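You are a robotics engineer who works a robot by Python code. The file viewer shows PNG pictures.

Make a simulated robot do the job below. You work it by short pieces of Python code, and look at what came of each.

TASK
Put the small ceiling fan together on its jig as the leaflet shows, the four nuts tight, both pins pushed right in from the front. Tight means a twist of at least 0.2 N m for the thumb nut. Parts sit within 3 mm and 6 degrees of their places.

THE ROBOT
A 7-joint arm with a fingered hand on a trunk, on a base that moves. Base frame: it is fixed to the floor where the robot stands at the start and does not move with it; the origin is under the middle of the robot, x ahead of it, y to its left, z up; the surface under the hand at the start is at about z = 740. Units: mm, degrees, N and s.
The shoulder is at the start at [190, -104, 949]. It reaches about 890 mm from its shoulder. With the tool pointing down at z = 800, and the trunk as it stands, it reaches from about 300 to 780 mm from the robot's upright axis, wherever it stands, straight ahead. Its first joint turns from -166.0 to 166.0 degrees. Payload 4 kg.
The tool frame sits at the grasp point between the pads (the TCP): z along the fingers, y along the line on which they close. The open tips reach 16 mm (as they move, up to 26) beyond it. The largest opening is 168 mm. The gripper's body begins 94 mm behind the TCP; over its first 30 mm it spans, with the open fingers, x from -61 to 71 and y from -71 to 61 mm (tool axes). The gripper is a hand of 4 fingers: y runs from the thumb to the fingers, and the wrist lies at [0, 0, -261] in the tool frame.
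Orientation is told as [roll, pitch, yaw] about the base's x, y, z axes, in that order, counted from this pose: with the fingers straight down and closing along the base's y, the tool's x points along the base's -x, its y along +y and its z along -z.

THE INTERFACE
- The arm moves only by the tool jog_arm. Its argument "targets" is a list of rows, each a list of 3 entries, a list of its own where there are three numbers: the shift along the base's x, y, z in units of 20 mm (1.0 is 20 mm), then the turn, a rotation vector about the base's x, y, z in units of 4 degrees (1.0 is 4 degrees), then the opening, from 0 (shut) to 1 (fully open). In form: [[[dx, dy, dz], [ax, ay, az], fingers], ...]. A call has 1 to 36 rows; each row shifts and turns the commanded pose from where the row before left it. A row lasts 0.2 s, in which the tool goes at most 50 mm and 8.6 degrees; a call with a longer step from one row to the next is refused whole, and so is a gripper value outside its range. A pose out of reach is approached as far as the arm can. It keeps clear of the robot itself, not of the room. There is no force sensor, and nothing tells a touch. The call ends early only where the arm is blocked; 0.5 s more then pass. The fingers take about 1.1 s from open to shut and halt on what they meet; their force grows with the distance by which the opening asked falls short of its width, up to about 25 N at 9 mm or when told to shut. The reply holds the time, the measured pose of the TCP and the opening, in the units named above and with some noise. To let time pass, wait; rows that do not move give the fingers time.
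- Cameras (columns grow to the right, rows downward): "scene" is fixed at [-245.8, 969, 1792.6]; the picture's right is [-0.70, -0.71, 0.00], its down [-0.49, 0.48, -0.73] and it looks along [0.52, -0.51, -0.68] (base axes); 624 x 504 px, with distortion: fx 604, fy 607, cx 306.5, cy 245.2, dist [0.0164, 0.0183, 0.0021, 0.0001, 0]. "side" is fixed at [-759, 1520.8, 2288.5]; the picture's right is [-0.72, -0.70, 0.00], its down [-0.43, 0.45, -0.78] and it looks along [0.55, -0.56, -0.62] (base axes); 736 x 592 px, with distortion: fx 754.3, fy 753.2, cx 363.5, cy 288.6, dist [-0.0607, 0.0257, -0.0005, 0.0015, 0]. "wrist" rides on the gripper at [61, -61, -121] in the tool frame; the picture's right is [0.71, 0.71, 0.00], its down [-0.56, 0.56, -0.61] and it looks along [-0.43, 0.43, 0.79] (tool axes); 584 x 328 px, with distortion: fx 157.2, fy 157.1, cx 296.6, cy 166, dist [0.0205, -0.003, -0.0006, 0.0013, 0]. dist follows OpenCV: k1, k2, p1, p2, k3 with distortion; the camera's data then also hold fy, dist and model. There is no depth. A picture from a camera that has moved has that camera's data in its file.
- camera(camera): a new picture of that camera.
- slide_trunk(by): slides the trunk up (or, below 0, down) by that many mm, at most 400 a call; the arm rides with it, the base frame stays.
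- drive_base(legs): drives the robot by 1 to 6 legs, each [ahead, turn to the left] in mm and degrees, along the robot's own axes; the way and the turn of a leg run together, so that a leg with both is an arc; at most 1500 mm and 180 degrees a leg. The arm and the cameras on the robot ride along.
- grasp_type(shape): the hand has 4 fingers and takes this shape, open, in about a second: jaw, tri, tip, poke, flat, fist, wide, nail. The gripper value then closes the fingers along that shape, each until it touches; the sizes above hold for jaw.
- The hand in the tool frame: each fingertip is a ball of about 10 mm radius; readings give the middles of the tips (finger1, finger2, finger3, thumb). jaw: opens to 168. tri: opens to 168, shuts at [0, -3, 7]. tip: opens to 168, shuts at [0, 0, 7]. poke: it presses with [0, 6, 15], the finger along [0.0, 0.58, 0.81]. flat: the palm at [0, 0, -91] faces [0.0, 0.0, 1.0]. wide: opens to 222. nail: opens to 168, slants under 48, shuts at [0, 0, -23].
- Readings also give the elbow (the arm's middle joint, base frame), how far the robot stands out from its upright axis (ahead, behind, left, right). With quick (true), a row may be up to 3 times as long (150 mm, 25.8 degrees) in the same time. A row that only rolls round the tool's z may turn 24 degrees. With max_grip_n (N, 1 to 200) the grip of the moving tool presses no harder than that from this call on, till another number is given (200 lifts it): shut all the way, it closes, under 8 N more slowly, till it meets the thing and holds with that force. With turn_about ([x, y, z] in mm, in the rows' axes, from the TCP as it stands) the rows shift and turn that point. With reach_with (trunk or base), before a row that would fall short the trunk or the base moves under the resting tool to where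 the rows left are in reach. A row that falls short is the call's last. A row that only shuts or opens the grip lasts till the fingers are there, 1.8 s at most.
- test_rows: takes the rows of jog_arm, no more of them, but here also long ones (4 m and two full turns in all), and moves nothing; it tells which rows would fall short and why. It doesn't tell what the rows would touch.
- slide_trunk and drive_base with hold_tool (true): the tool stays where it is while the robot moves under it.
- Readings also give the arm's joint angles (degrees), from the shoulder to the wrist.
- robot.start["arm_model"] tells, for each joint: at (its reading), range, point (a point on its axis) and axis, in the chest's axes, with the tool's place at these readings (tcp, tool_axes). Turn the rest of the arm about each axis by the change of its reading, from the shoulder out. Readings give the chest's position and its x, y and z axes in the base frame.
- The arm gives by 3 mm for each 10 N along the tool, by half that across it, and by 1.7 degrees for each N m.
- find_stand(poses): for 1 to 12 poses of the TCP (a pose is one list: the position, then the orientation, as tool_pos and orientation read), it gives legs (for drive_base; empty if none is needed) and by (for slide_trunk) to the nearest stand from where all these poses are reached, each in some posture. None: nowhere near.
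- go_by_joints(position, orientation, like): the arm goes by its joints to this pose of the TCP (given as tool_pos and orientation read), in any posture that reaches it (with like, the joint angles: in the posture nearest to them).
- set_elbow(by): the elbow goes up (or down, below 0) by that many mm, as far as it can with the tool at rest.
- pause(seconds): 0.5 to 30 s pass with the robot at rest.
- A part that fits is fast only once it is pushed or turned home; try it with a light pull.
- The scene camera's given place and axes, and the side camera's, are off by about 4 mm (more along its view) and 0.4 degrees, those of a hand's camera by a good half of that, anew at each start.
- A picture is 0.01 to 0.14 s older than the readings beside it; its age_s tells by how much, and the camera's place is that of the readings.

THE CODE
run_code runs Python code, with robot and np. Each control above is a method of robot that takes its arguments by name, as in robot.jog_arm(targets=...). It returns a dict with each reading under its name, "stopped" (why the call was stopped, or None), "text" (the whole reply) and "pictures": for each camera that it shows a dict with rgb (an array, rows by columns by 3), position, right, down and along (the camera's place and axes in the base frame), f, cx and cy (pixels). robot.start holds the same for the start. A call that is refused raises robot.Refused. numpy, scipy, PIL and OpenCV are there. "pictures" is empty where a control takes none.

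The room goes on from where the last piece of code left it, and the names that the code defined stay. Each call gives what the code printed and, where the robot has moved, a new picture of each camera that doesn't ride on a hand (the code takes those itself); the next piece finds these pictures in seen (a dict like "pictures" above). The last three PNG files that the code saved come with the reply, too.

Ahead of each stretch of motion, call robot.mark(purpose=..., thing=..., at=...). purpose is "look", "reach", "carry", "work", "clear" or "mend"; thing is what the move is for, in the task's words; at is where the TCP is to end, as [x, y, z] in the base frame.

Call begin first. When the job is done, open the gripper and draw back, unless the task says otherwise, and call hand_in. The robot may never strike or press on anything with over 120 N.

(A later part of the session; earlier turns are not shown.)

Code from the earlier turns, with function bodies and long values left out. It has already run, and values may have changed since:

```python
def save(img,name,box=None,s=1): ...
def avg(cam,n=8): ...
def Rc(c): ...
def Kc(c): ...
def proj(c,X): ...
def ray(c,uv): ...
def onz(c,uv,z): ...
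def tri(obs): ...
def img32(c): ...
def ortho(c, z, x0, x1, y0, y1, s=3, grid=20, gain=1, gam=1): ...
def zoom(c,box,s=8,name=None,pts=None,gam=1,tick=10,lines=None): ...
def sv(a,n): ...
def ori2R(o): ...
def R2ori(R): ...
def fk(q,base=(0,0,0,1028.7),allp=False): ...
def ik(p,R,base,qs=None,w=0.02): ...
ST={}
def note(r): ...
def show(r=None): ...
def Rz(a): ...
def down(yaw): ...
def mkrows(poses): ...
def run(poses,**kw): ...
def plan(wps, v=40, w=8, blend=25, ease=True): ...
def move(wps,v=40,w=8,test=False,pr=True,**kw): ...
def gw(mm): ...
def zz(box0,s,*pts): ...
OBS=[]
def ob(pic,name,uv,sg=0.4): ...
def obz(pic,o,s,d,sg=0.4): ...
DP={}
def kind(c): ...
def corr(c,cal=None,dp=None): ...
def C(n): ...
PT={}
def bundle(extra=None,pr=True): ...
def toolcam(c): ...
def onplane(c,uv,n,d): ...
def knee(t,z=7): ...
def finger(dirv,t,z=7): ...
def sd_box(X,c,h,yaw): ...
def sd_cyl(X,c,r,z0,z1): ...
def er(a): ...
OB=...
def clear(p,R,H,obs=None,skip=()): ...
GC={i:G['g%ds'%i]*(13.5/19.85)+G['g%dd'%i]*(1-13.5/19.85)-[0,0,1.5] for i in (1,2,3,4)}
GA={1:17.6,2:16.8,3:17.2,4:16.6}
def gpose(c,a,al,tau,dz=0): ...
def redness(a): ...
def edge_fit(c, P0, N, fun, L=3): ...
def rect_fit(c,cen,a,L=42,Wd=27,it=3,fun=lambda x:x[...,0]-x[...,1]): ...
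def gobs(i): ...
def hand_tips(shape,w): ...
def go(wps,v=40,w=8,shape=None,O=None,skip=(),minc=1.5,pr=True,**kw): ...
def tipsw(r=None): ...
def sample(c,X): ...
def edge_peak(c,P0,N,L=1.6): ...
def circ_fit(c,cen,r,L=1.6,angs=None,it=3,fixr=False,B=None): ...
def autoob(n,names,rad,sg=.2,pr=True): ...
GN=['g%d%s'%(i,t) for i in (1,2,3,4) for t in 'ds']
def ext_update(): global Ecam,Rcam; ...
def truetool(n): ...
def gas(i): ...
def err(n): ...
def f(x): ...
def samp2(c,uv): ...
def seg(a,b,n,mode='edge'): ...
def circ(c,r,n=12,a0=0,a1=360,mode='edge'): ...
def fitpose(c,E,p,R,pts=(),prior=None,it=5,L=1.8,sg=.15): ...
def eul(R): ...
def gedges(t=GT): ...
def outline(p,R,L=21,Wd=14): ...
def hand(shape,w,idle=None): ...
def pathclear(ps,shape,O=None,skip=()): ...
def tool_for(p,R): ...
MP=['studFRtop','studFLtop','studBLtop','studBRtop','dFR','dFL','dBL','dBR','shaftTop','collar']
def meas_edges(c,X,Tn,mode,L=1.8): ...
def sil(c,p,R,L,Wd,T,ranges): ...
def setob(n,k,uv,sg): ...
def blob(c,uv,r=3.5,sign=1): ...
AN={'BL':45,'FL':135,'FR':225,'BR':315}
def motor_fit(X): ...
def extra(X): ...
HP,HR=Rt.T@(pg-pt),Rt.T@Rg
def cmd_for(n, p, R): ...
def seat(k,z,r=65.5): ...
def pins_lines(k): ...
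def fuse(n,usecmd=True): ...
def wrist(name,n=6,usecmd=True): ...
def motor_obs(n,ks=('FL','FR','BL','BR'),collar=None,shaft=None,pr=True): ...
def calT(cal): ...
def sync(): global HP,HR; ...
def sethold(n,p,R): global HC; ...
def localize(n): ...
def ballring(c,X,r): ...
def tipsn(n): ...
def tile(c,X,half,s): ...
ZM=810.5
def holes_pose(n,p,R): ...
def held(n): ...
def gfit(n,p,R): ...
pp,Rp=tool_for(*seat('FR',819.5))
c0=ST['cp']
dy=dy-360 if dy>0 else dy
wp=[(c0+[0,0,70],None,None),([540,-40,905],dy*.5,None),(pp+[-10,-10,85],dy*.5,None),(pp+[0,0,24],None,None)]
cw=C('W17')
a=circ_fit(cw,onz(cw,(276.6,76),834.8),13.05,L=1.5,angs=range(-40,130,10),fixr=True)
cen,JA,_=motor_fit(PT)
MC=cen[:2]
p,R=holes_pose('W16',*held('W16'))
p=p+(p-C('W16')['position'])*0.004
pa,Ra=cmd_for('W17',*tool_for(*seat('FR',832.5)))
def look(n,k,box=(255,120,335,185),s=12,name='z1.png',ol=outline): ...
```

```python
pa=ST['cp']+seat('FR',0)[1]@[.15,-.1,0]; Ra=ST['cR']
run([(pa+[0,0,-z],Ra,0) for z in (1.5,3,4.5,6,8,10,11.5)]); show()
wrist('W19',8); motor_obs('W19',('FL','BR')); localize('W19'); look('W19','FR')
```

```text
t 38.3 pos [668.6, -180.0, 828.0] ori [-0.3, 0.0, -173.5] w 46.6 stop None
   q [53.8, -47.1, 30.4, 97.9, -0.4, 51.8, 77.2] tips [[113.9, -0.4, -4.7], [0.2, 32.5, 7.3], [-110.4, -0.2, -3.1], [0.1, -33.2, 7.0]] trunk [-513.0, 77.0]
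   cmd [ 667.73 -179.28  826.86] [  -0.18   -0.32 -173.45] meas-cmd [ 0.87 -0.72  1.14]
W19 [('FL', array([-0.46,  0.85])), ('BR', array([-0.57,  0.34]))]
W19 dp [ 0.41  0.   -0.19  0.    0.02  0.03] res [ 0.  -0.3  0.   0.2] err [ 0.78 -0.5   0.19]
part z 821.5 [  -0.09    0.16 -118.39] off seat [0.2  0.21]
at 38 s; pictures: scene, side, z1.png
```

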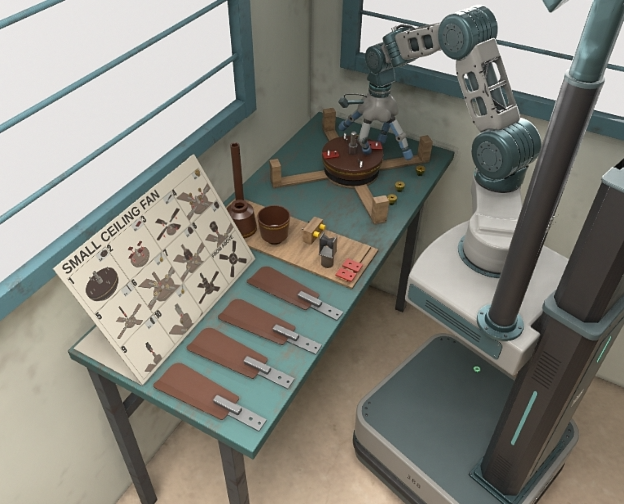

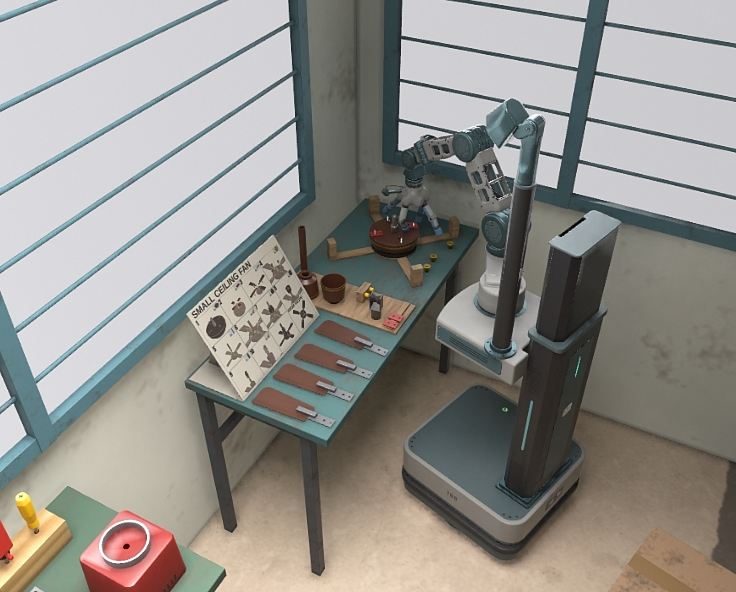

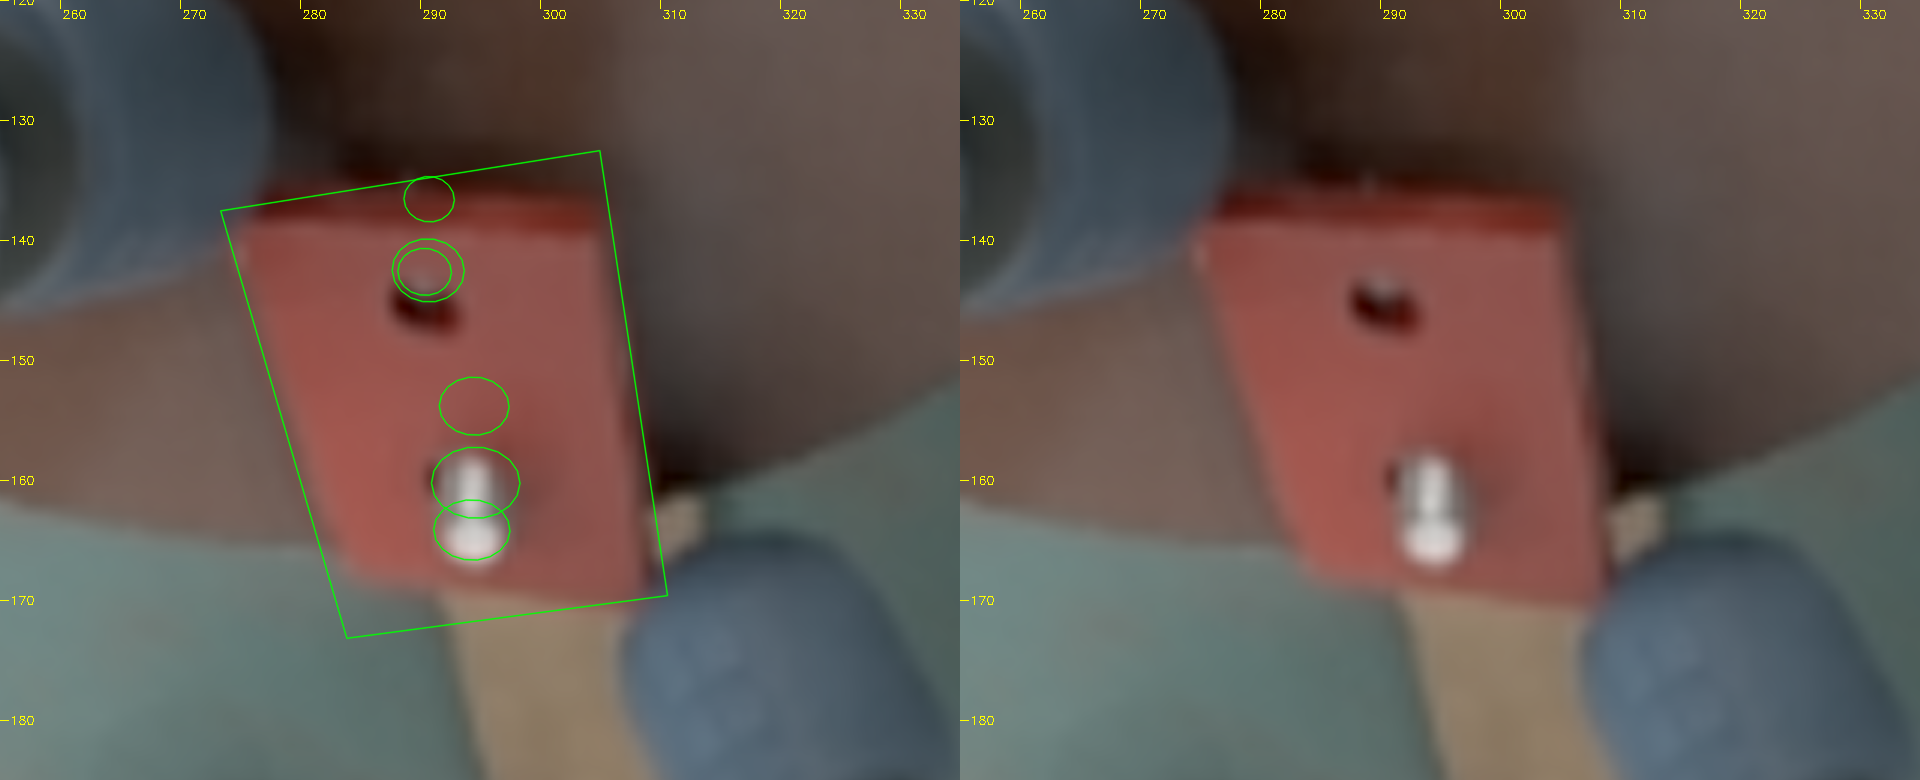

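```python
pa=ST['cp']-0.8*er(JA+AN['FR']); Ra=ST['cR']
run([(pa,Ra,0),(pa,Ra,0)])
wrist('W20',4)
robot.mark(purpose='clear',thing='gasket',at=(pa+[0,0,30]).round(1).tolist())
run([(pa,Ra,gw(58))]); show(); ST['held']=None
wrist('W21',6); motor_obs('W21',('FL','BR')); localize('W21')
sv(np.hstack([zoom(C('W20'),(255,120,335,185),12,gam=.7),zoom(C('W21'),(255,120,335,185),12,gam=.7,lines=outline(*seat('FR',813)))]),'z1.png')
```

```text
t 40.2 pos [668.6, -180.0, 826.9] ori [-0.3, 0.0, -173.5] w 56.3 stop None
   q [53.6, -47.0, 30.6, 97.8, -0.4, 51.8, 77.3] tips [[122.6, -0.4, -12.6], [0.6, 38.3, 7.3], [-123.2, 1.1, -11.3], [0.0, -37.3, 6.2]] trunk [-513.0, 77.0]
   cmd [ 668.11 -178.57  826.86] [  -0.18   -0.32 -173.45] meas-cmd [ 0.49 -1.43  0.04]
W21 [('FL', array([-0.88,  1.08])), ('BR', array([-0.26,  0.77]))]
W21 dp [ 0.47  0.09 -0.84 -0.    0.02  0.01] res [ 0.1 -0.2 -0.   0.1] err [ 1.22 -0.49 -0.53]
at 40 s; pictures: scene, side, z1.png
```

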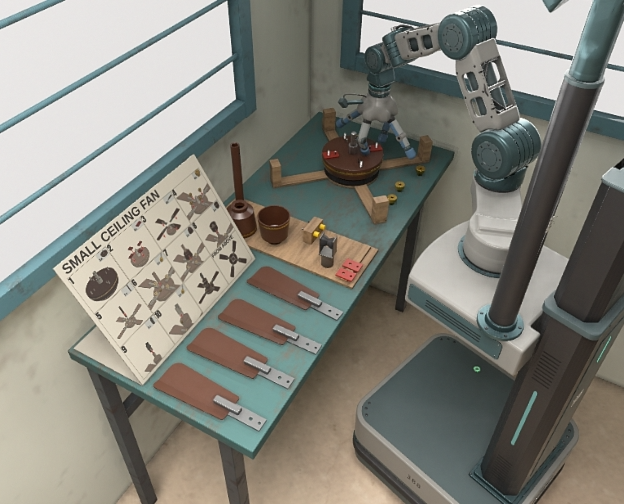

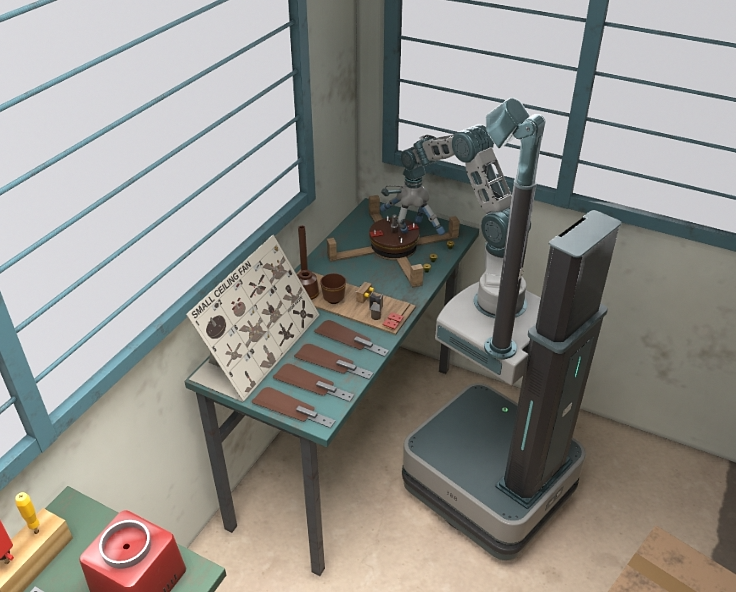

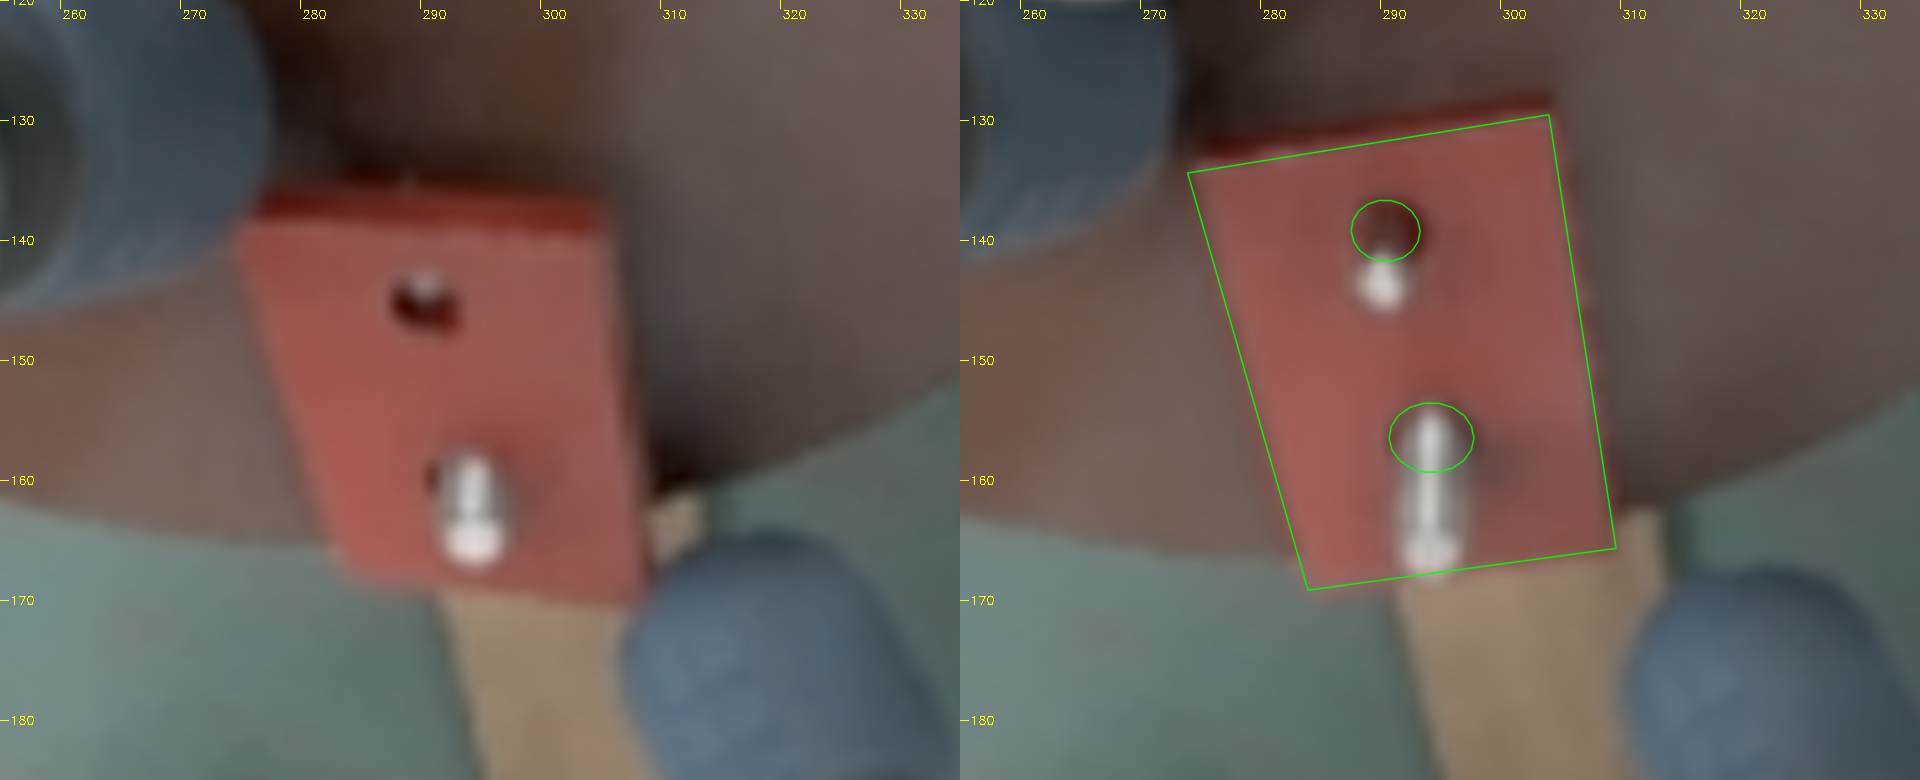

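```python
def updateOB():
    OB['motor']=lambda X:sd_cyl(X,MC,88,740,ZM); OB['collar']=lambda X:sd_cyl(X,MC,13.2,740,835); OB['shaft']=lambda X:sd_cyl(X,MC,8.2,740,875.5)
updateOB()
for i,al,j in((3,-31,4),(4,31,3),(3,-33.4,None),(4,33.4,None)):
    O=dict(OB); 
    if j: O['g']=gobs(j)
    print(i,al,clear(*gpose(GC[i],GA[i],al,0,-1.0),hand('tipa',57),O)[:4])
p4,R4=gpose(GC[4],GA[4],31,0,-1.0); O4=dict(OB); O4['g']=gobs(3)
robot.mark(purpose='reach',thing='gasket',at=p4.round(1).tolist())
c0=ST['cp']; dy=(R2ori(R4)[2]-R2ori(ST['cR'])[2])%360; print(dy)
Rmid=down(R2ori(ST['cR'])[2]+dy*.55)
wp=[(c0+[-3,-3,80],None,None),([520,20,910],Rmid,gw(57)),(p4+[-8,0,100],R4,None),(p4+[0,0,16],None,None)]
go(wp,v=[30,45,45,30],shape='tip',O=O4)
wrist('W22',8); autoob('W22',['g3d','g3s','g4d','g4s'],[2.7,3.6]*2); localize('W22')
zoom(C('W22'),(205,85,385,200),8,'z1.png',lines=outline(GC[4]+[0,0,1.2],Rz(GA[4]))+[ballring(C('W22'),x,9.2) for x in tipsn('W22')[[1,3]]],gam=.8)
```

```text
3 -31 [(np.float64(2.5), 'g'), (np.float64(3.3), 'tray'), (np.float64(10.3), 'table'), (np.float64(11.0), 'shackle')]
4 31 [(np.float64(1.8), 'g'), (np.float64(3.9), 'tray'), (np.float64(10.2), 'shackle'), (np.float64(10.3), 'table')]
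3 -33.4 [(np.float64(3.3), 'tray'), (np.float64(10.3), 'table'), (np.float64(12.7), 'shackle'), (np.float64(51.7), 'block')]
4 33.4 [(np.float64(3.7), 'tray'), (np.float64(7.8), 'shackle'), (np.float64(10.3), 'table'), (np.float64(35.2), 'block')]
131.82116698712798
clearance (np.float64(5.2), 'motor', 0)
t 45.2 pos [410.4, 208.5, 782.0] ori [0.1, 0.0, -41.4] w 56.5 stop None
   q [30.1, -100.5, 19.8, 127.3, 0.0, 32.8, 21.8] tips [[123.9, 0.3, -13.3], [0.6, 38.3, 7.3], [-124.1, -0.3, -12.6], [0.0, -37.3, 6.2]] trunk [-513.0, 77.0]
   cmd [410.63 208.76 782.65] [  0.     0.   -41.63] meas-cmd [-0.23 -0.26 -0.65]
W22 g3d [ 1.75 -0.01] 2.32 0.35
W22 g3s [ 1.52 -0.38] 3.4 0.16
W22 g4d [1.36 0.25] 2.57 0.07
W22 g4s [1.6  0.01] 3.23 0.09
W22 dp [-1.13 -0.06 -0.45 -0.   -0.03 -0.  ] res [-0.1 -0.2  0.3  0.  -0.2  0.1  0.1 -0.1] err [-1.02 -0.3  -0.76]
at 45 s; pictures: scene, side, z1.png
```

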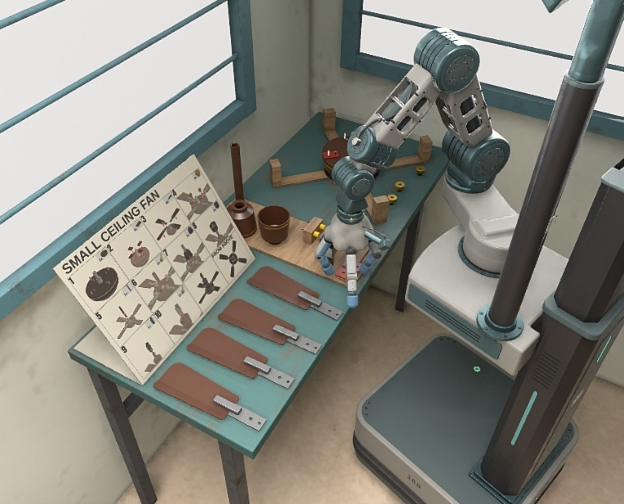

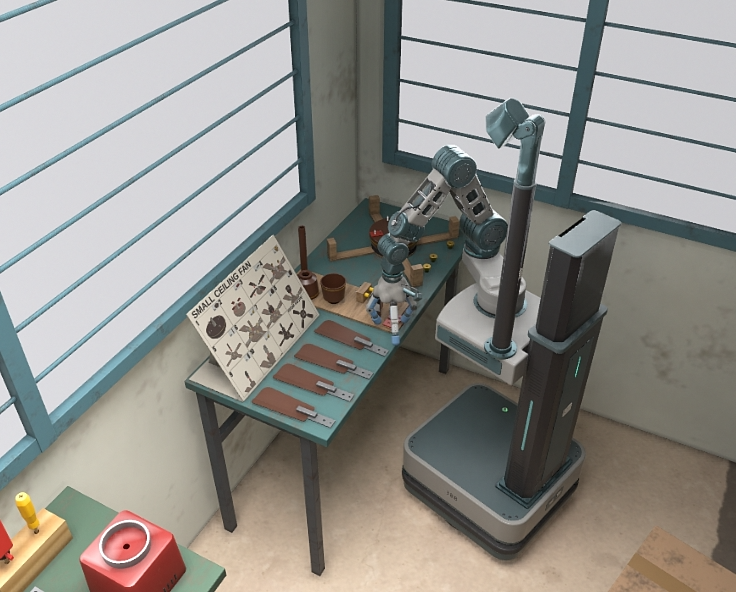

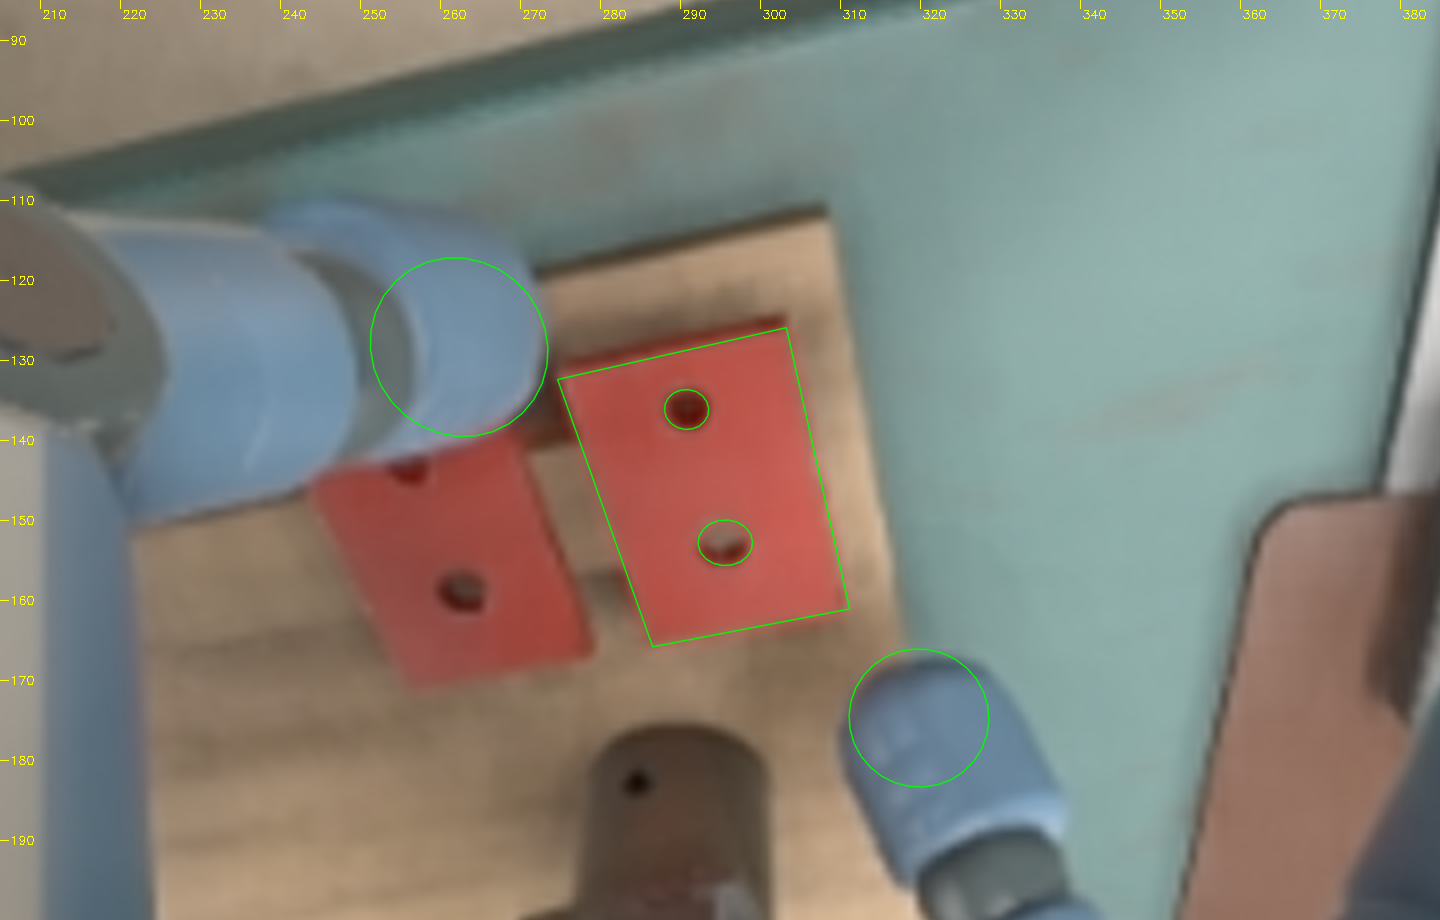

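```python
OBS[:]=[o for o in OBS if not(o[0]=='W22' and o[1]=='g3d')]; localize('W22')
tp=GC[4]+[0,0,1.2]-R4@[-.1,-.2,5.9]
pc,_=cmd_for('W22',tp,R4); Rq=ST['cR']; pc[2]-=0.3; print(pc)
go([(pc,Rq,None)],v=8)
wrist('W23',4)
r=run([(pc,Rq,0.0)],max_grip_n=3); show(r)
wrist('W24',6)
sv(np.hstack([zoom(C('W23'),(245,105,345,195),9),zoom(C('W24'),(245,105,345,195),9)]),'z1.png')
```

```text
W22 dp [-0.85 -0.01 -0.78  0.   -0.03 -0.01] res [ 0.2  0.  -0.2 -0.   0.  -0.1] err [-0.75 -0.24 -1.09]
[411.43 209.22 768.53]
t 46.1 pos [410.7, 208.6, 767.3] ori [0.3, -0.1, -41.5] w 56.5 stop None
   q [29.9, -100.1, 22.3, 127.5, 0.1, 30.0, 21.7] tips [[123.9, 0.3, -13.3], [0.6, 38.3, 7.3], [-124.1, -0.3, -12.6], [0.0, -37.3, 6.2]] trunk [-513.0, 77.0]
   cmd [411.43 209.22 768.53] [  0.     0.   -41.63] meas-cmd [-0.73 -0.62 -1.23]
t 47.3 pos [410.4, 208.7, 767.2] ori [0.2, 0.0, -41.5] w 47.2 stop None
   q [29.9, -100.2, 22.3, 127.5, 0.1, 30.0, 21.7] tips [[116.4, -0.4, -6.6], [0.3, 33.0, 6.4], [-117.1, -0.4, -6.8], [0.1, -33.8, 6.9]] trunk [-513.0, 77.0]
   cmd [411.43 209.22 768.53] [  0.     0.   -41.63] meas-cmd [-1.03 -0.52 -1.33]
at 47 s; pictures: scene, side, z1.png
```

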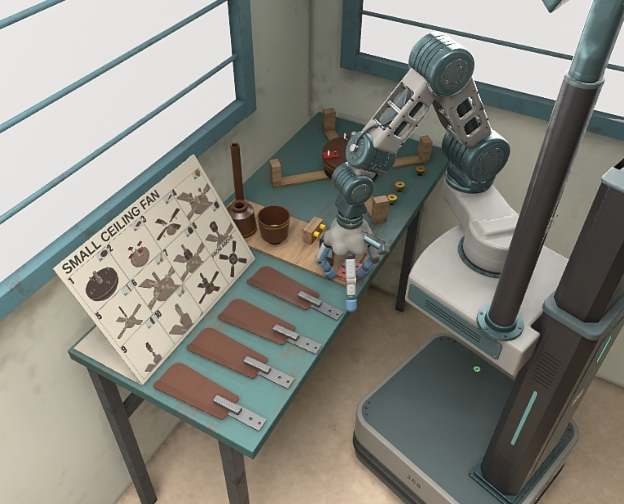

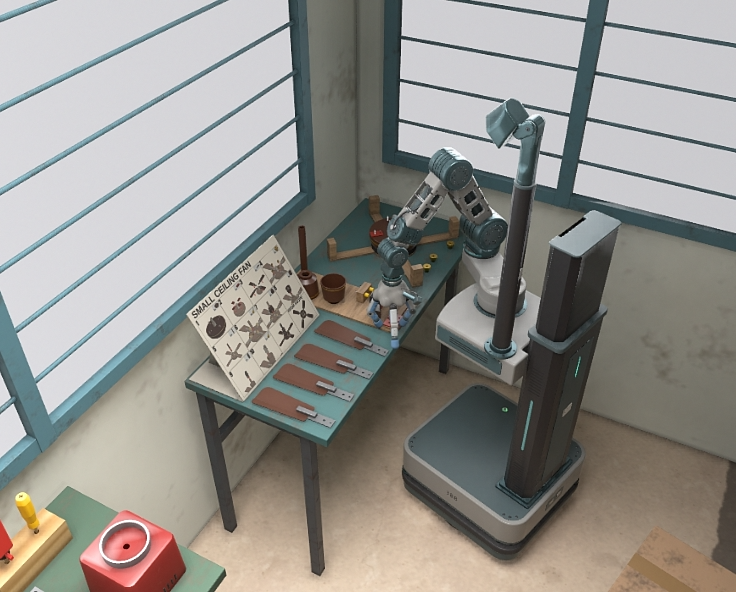

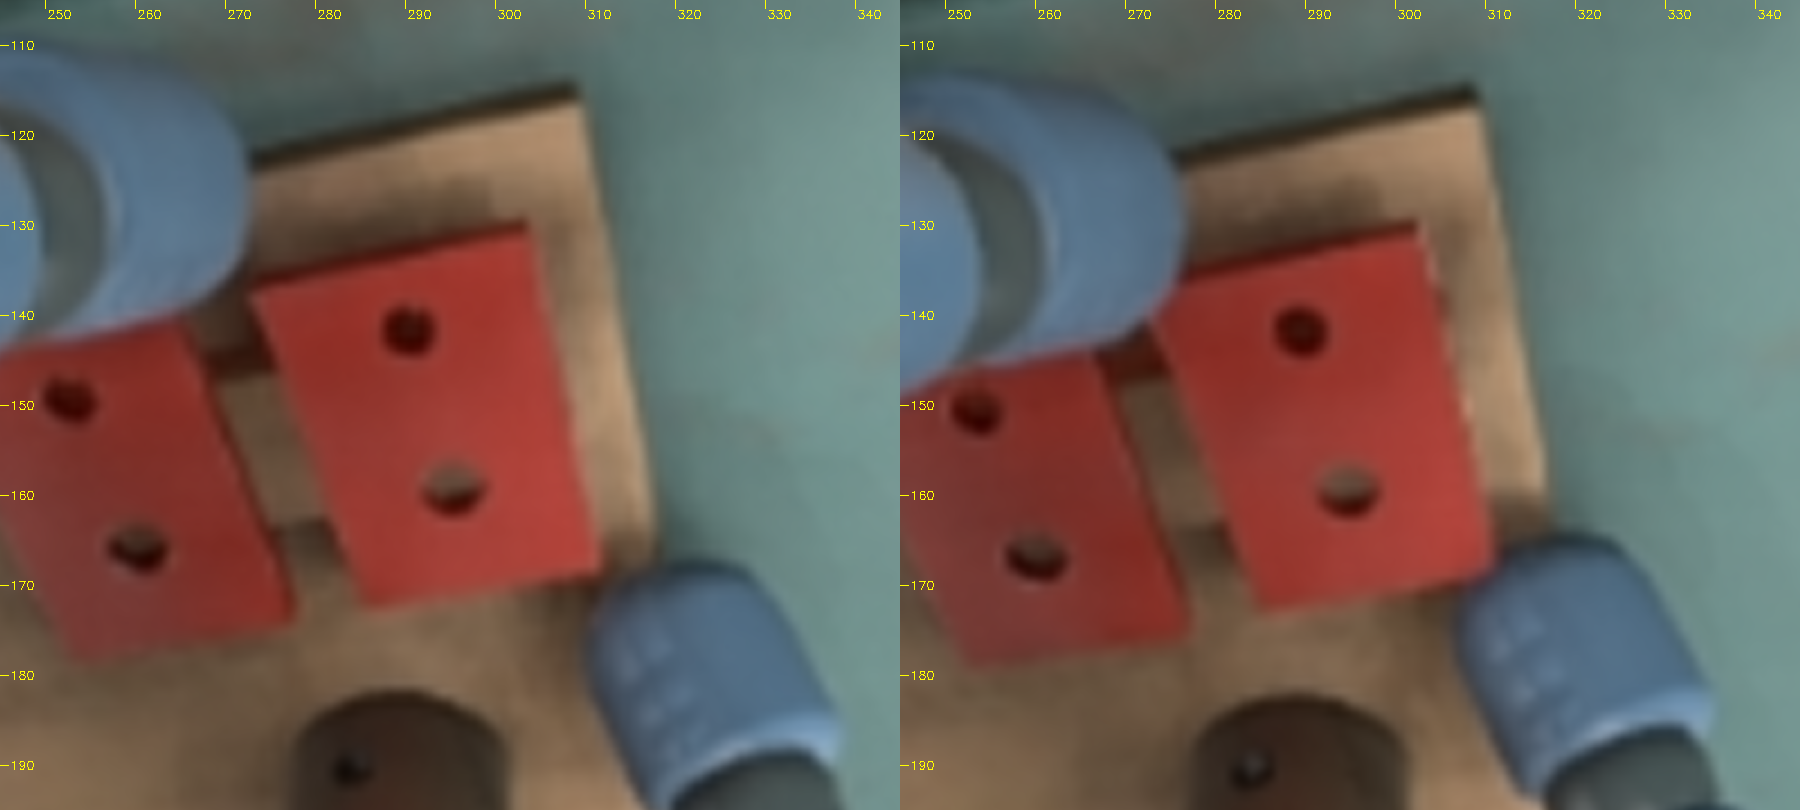

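```python
autoob('W23',['g4d','g4s','g3s'],[2.7,3.6,3.6]); localize('W23'); DP['W24']=DP['W23']
p,R=holes_pose('W24',GC[4]+[0,0,1.2],Rz(GA[4])); sethold('W24',p,R); print(HP)
robot.mark(purpose='carry',thing='gasket',at=(seat('BR',827)[0]).round(1).tolist())
go([(pc+[0,0,24],None,None)],v=10)
wrist('W25',6)
p,R=holes_pose('W25',*held('W25')); gfit('W25',p,R); sethold('W25',p,R)
sv(np.hstack([zoom(C('W24'),(235,105,335,195),9),zoom(C('W25'),(235,105,335,195),9,lines=outline(*held('W25')))]),'z1.png')
```

```text
W23 g4d [0.25 0.51] 2.68 0.11
W23 g4s [0.69 0.19] 3.43 0.18
W23 g3s [0.36 0.09] 3.22 0.14
W23 dp [-0.15 -0.23 -0.28  0.01 -0.01 -0.01] res [-0.3  0.1  0.1 -0.2  0.1  0. ] err [-0.16 -0.43 -0.65]
  holes W24 spacing 20.34 shift [-0.11 -0.46  0.  ] turn -0.36
[-0.04 -0.72  5.95]
t 48.3 pos [410.3, 206.6, 792.3] ori [0.2, 0.0, -41.5] w 47.2 stop None
   q [29.9, -100.0, 17.8, 127.4, 0.1, 34.6, 21.6] tips [[111.6, 0.2, -3.0], [0.3, 33.0, 6.4], [-113.5, 0.0, -2.4], [0.1, -33.8, 6.9]] trunk [-513.0, 77.0]
   cmd [411.43 209.22 792.53] [  0.     0.   -41.63] meas-cmd [-1.13 -2.62 -0.23]
  holes W25 spacing 20.21 shift [ 0.01  0.   -0.  ] turn -0.04
  free fit W25 [ 0.48 -0.29 -1.04] [ 2.27 -1.41  0.18] 0.53 [0.37 0.06 0.55 1.04 0.7  0.25]
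at 48 s; pictures: scene, side, z1.png
```

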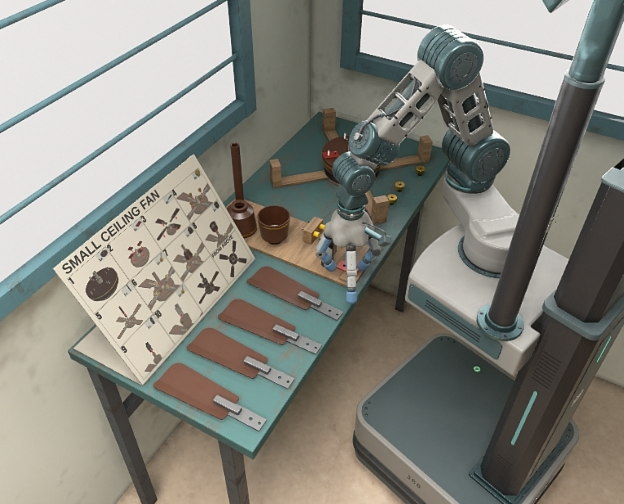

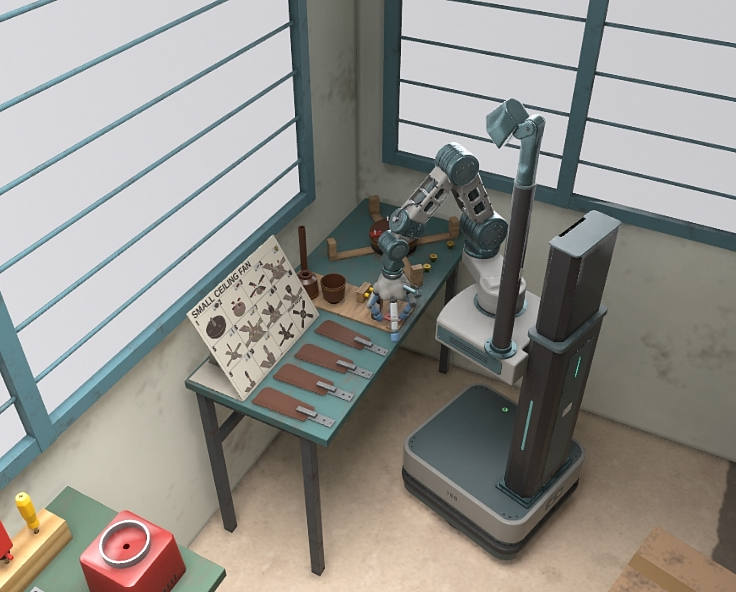

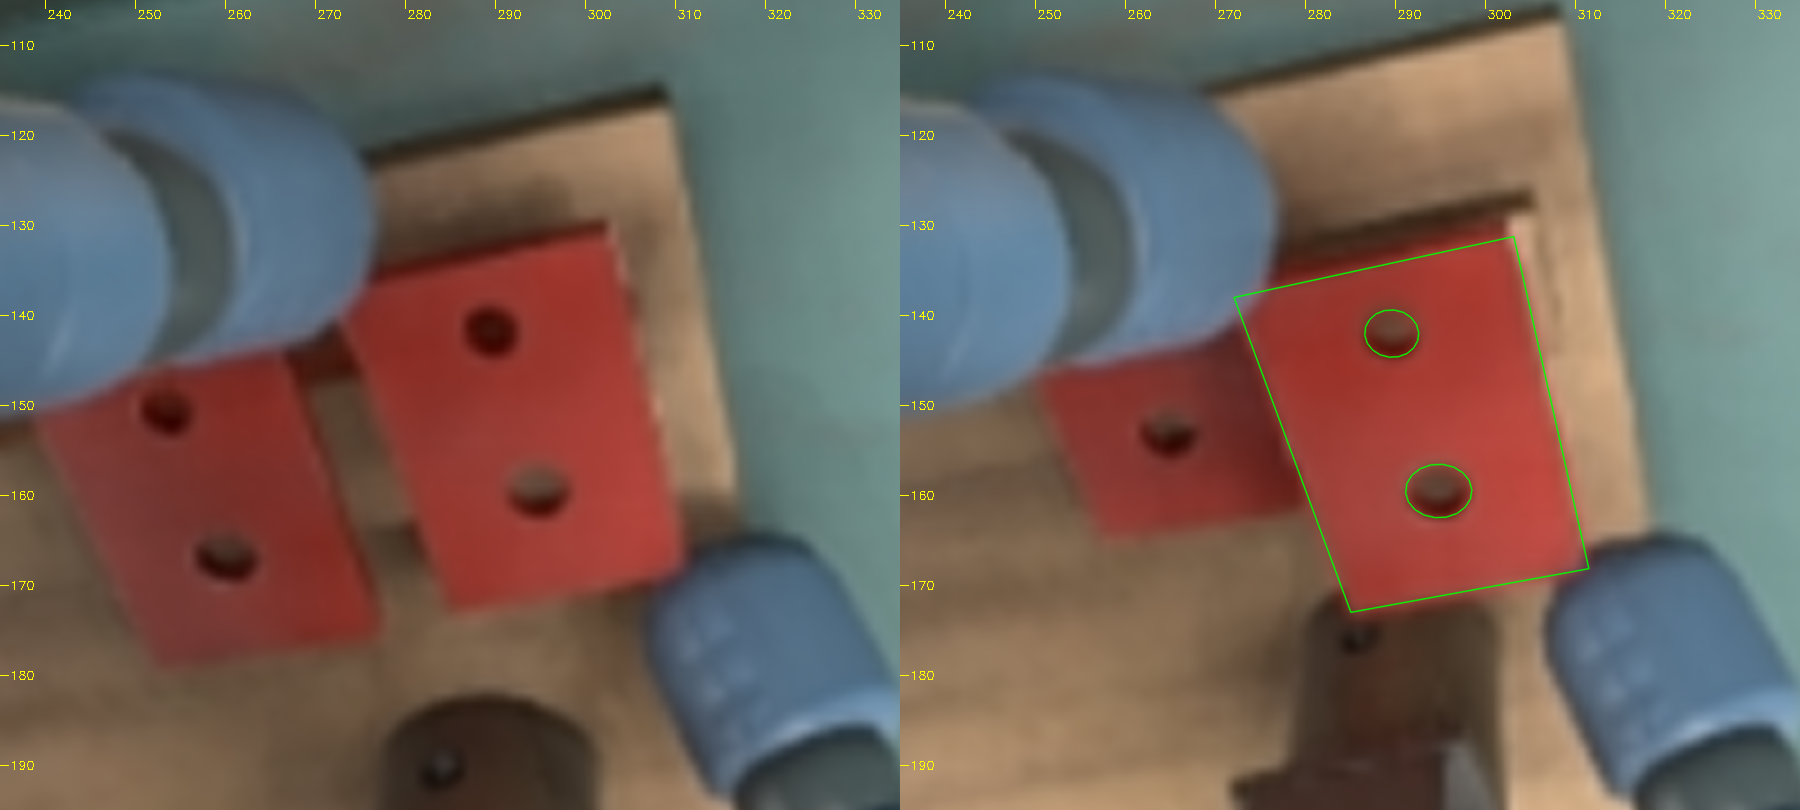

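```python
ST['held']=47
pp,Rp=tool_for(*seat('BR',835)); print(pp,R2ori(Rp),clear(pp+[0,0,-13.5],Rp,hand('tipa',56))[:4])
c0=ST['cp']; Rp=down(R2ori(Rp)[2]); Rmid=down((R2ori(Rp)[2]+R2ori(ST['cR'])[2])/2)
wp=[(c0+[-5,0,80],None,None),([570,30,915],Rmid,None),(pp+[-8,4,76],Rp,None),(pp+[0,0,20],None,None),(pp,None,None)]
go(wp,v=[25,40,40,25,12],shape='tipa')
wrist('W26',8); motor_obs('W26',('FR','BL'),shaft=range(0,360,20)); localize('W26'); look('W26','BR')
zoom(C('W26'),(150,0,450,220),4,'z2.png',pts=[PT[x] for x in MP],gam=.7)
```

```text
[ 757.59 -152.65  840.95] [  0.18   0.02 -86.86] [(np.float64(0.5), 'motor'), (np.float64(5.1), 'stud0'), (np.float64(12.3), 'collar'), (np.float64(15.1), 'shaft')]
clearance (np.float64(8.2), 'stud0', 59)
t 52.9 pos [758.0, -151.7, 840.1] ori [0.0, -0.3, -86.7] w 47.3 stop None
   q [42.9, -38.4, 42.4, 74.5, 0.6, 63.1, -8.3] tips [[111.6, 0.2, -3.0], [0.3, 33.0, 6.4], [-111.5, -0.2, -3.2], [0.1, -33.8, 6.9]] trunk [-513.0, 77.0]
   cmd [ 757.59 -152.65  840.95] [  0.     0.   -86.86] meas-cmd [ 0.41  0.95 -0.85]
W26 [('FR', array([-1.24,  0.34])), ('BL', array([-0.88,  0.48])), ('shaft', array([-0.3 , -0.79]), np.float64(0.41))]
W26 dp [ 0.3   0.61 -0.44 -0.02  0.01 -0.02] res [ 0.2  0.  -0.  -0.1 -0.  -0. ] err [ 0.57  0.88 -0.39]
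part z 834.6 [ -0.31  -0.02 -28.27] off seat [0.09 1.01]
at 53 s; pictures: scene, side, z1.png, z2.png
```

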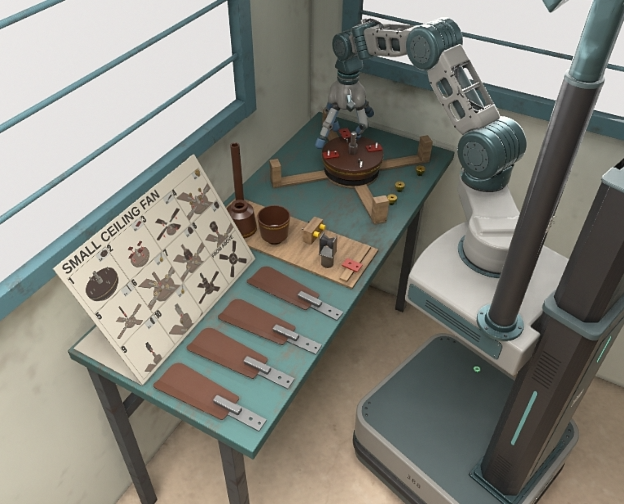

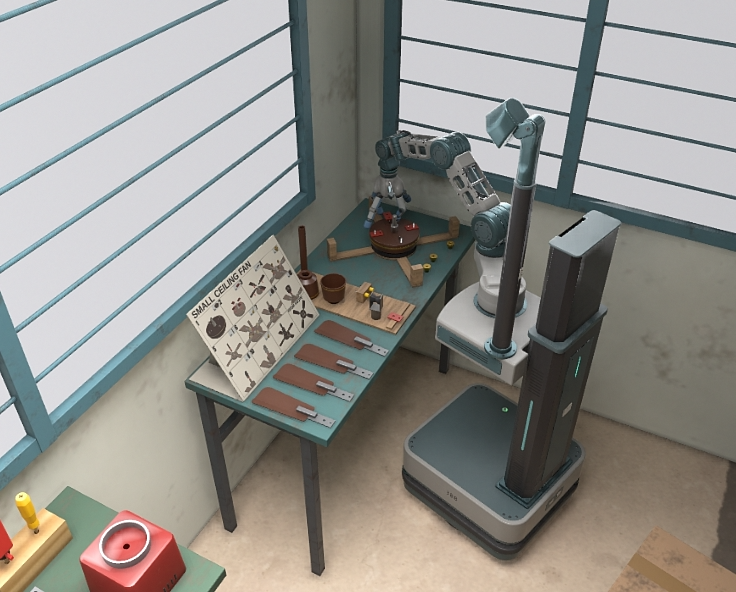

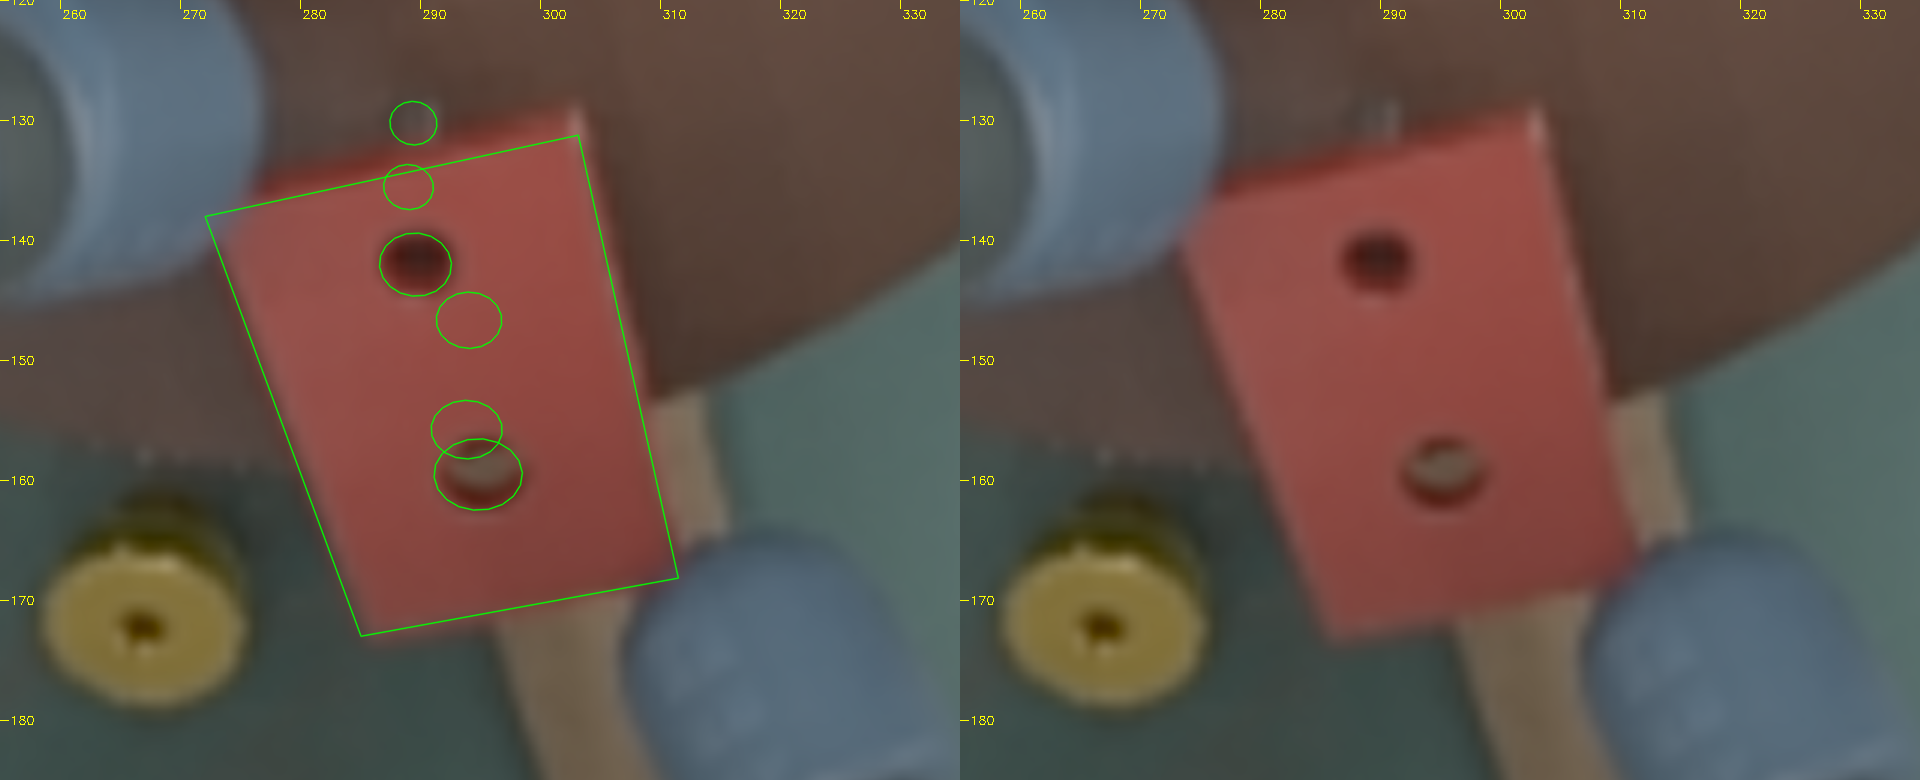

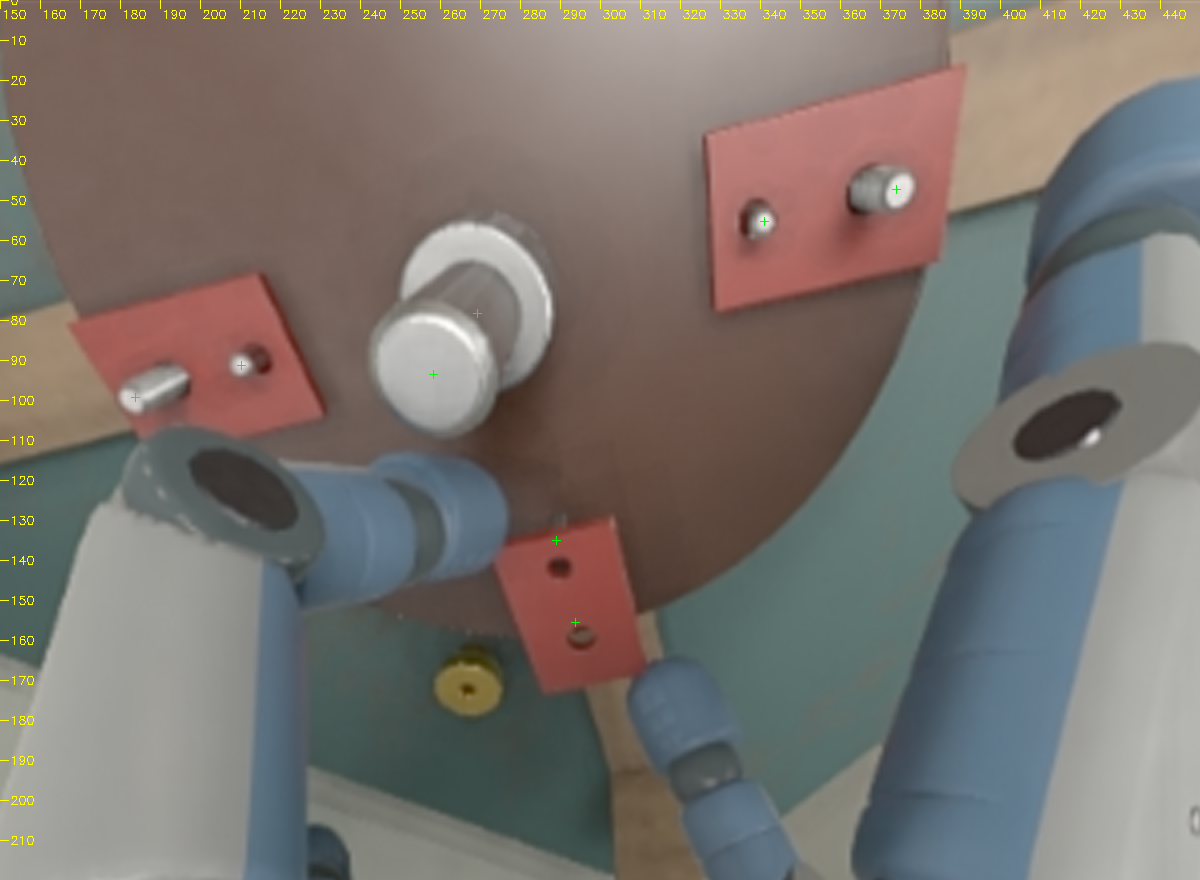

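```python
setob('W26','nutD',(266.8,172.2),.3)
pa=ST['cp']+seat('BR',0)[1]@[-.45,-1.1,-1]; Ra=ST['cR']
run([(pa+[0,0,-z],Ra,0) for z in (0,1,2.5,4,5.5,7,8.3)]); show()
wrist('W27',8); motor_obs('W27',('FR','BL')); localize('W27'); look('W27','BR')
```

```text
t 54.6 pos [756.9, -154.1, 831.4] ori [0.0, -0.3, -86.7] w 47.3 stop None
   q [45.3, -41.3, 44.2, 73.4, 0.6, 62.3, -7.8] tips [[111.6, 0.2, -3.0], [0.3, 33.0, 6.4], [-111.5, -0.2, -3.2], [0.1, -33.8, 6.9]] trunk [-513.0, 77.0]
   cmd [ 756.67 -153.4   831.65] [  0.     0.   -86.86] meas-cmd [ 0.23 -0.7  -0.25]
W27 [('FR', array([-1.09, -0.48])), ('BL', array([-0.43, -0.85]))]
W27 dp [ 0.61  0.04 -0.3  -0.01  0.01  0.  ] res [ 0.1 -0.  -0.   0. ] err [ 0.97 -0.02 -0.83]
part z 824.9 [ -0.33   0.01 -28.23] off seat [ 0.41 -0.7 ]
at 55 s; pictures: scene, side, z1.png
```

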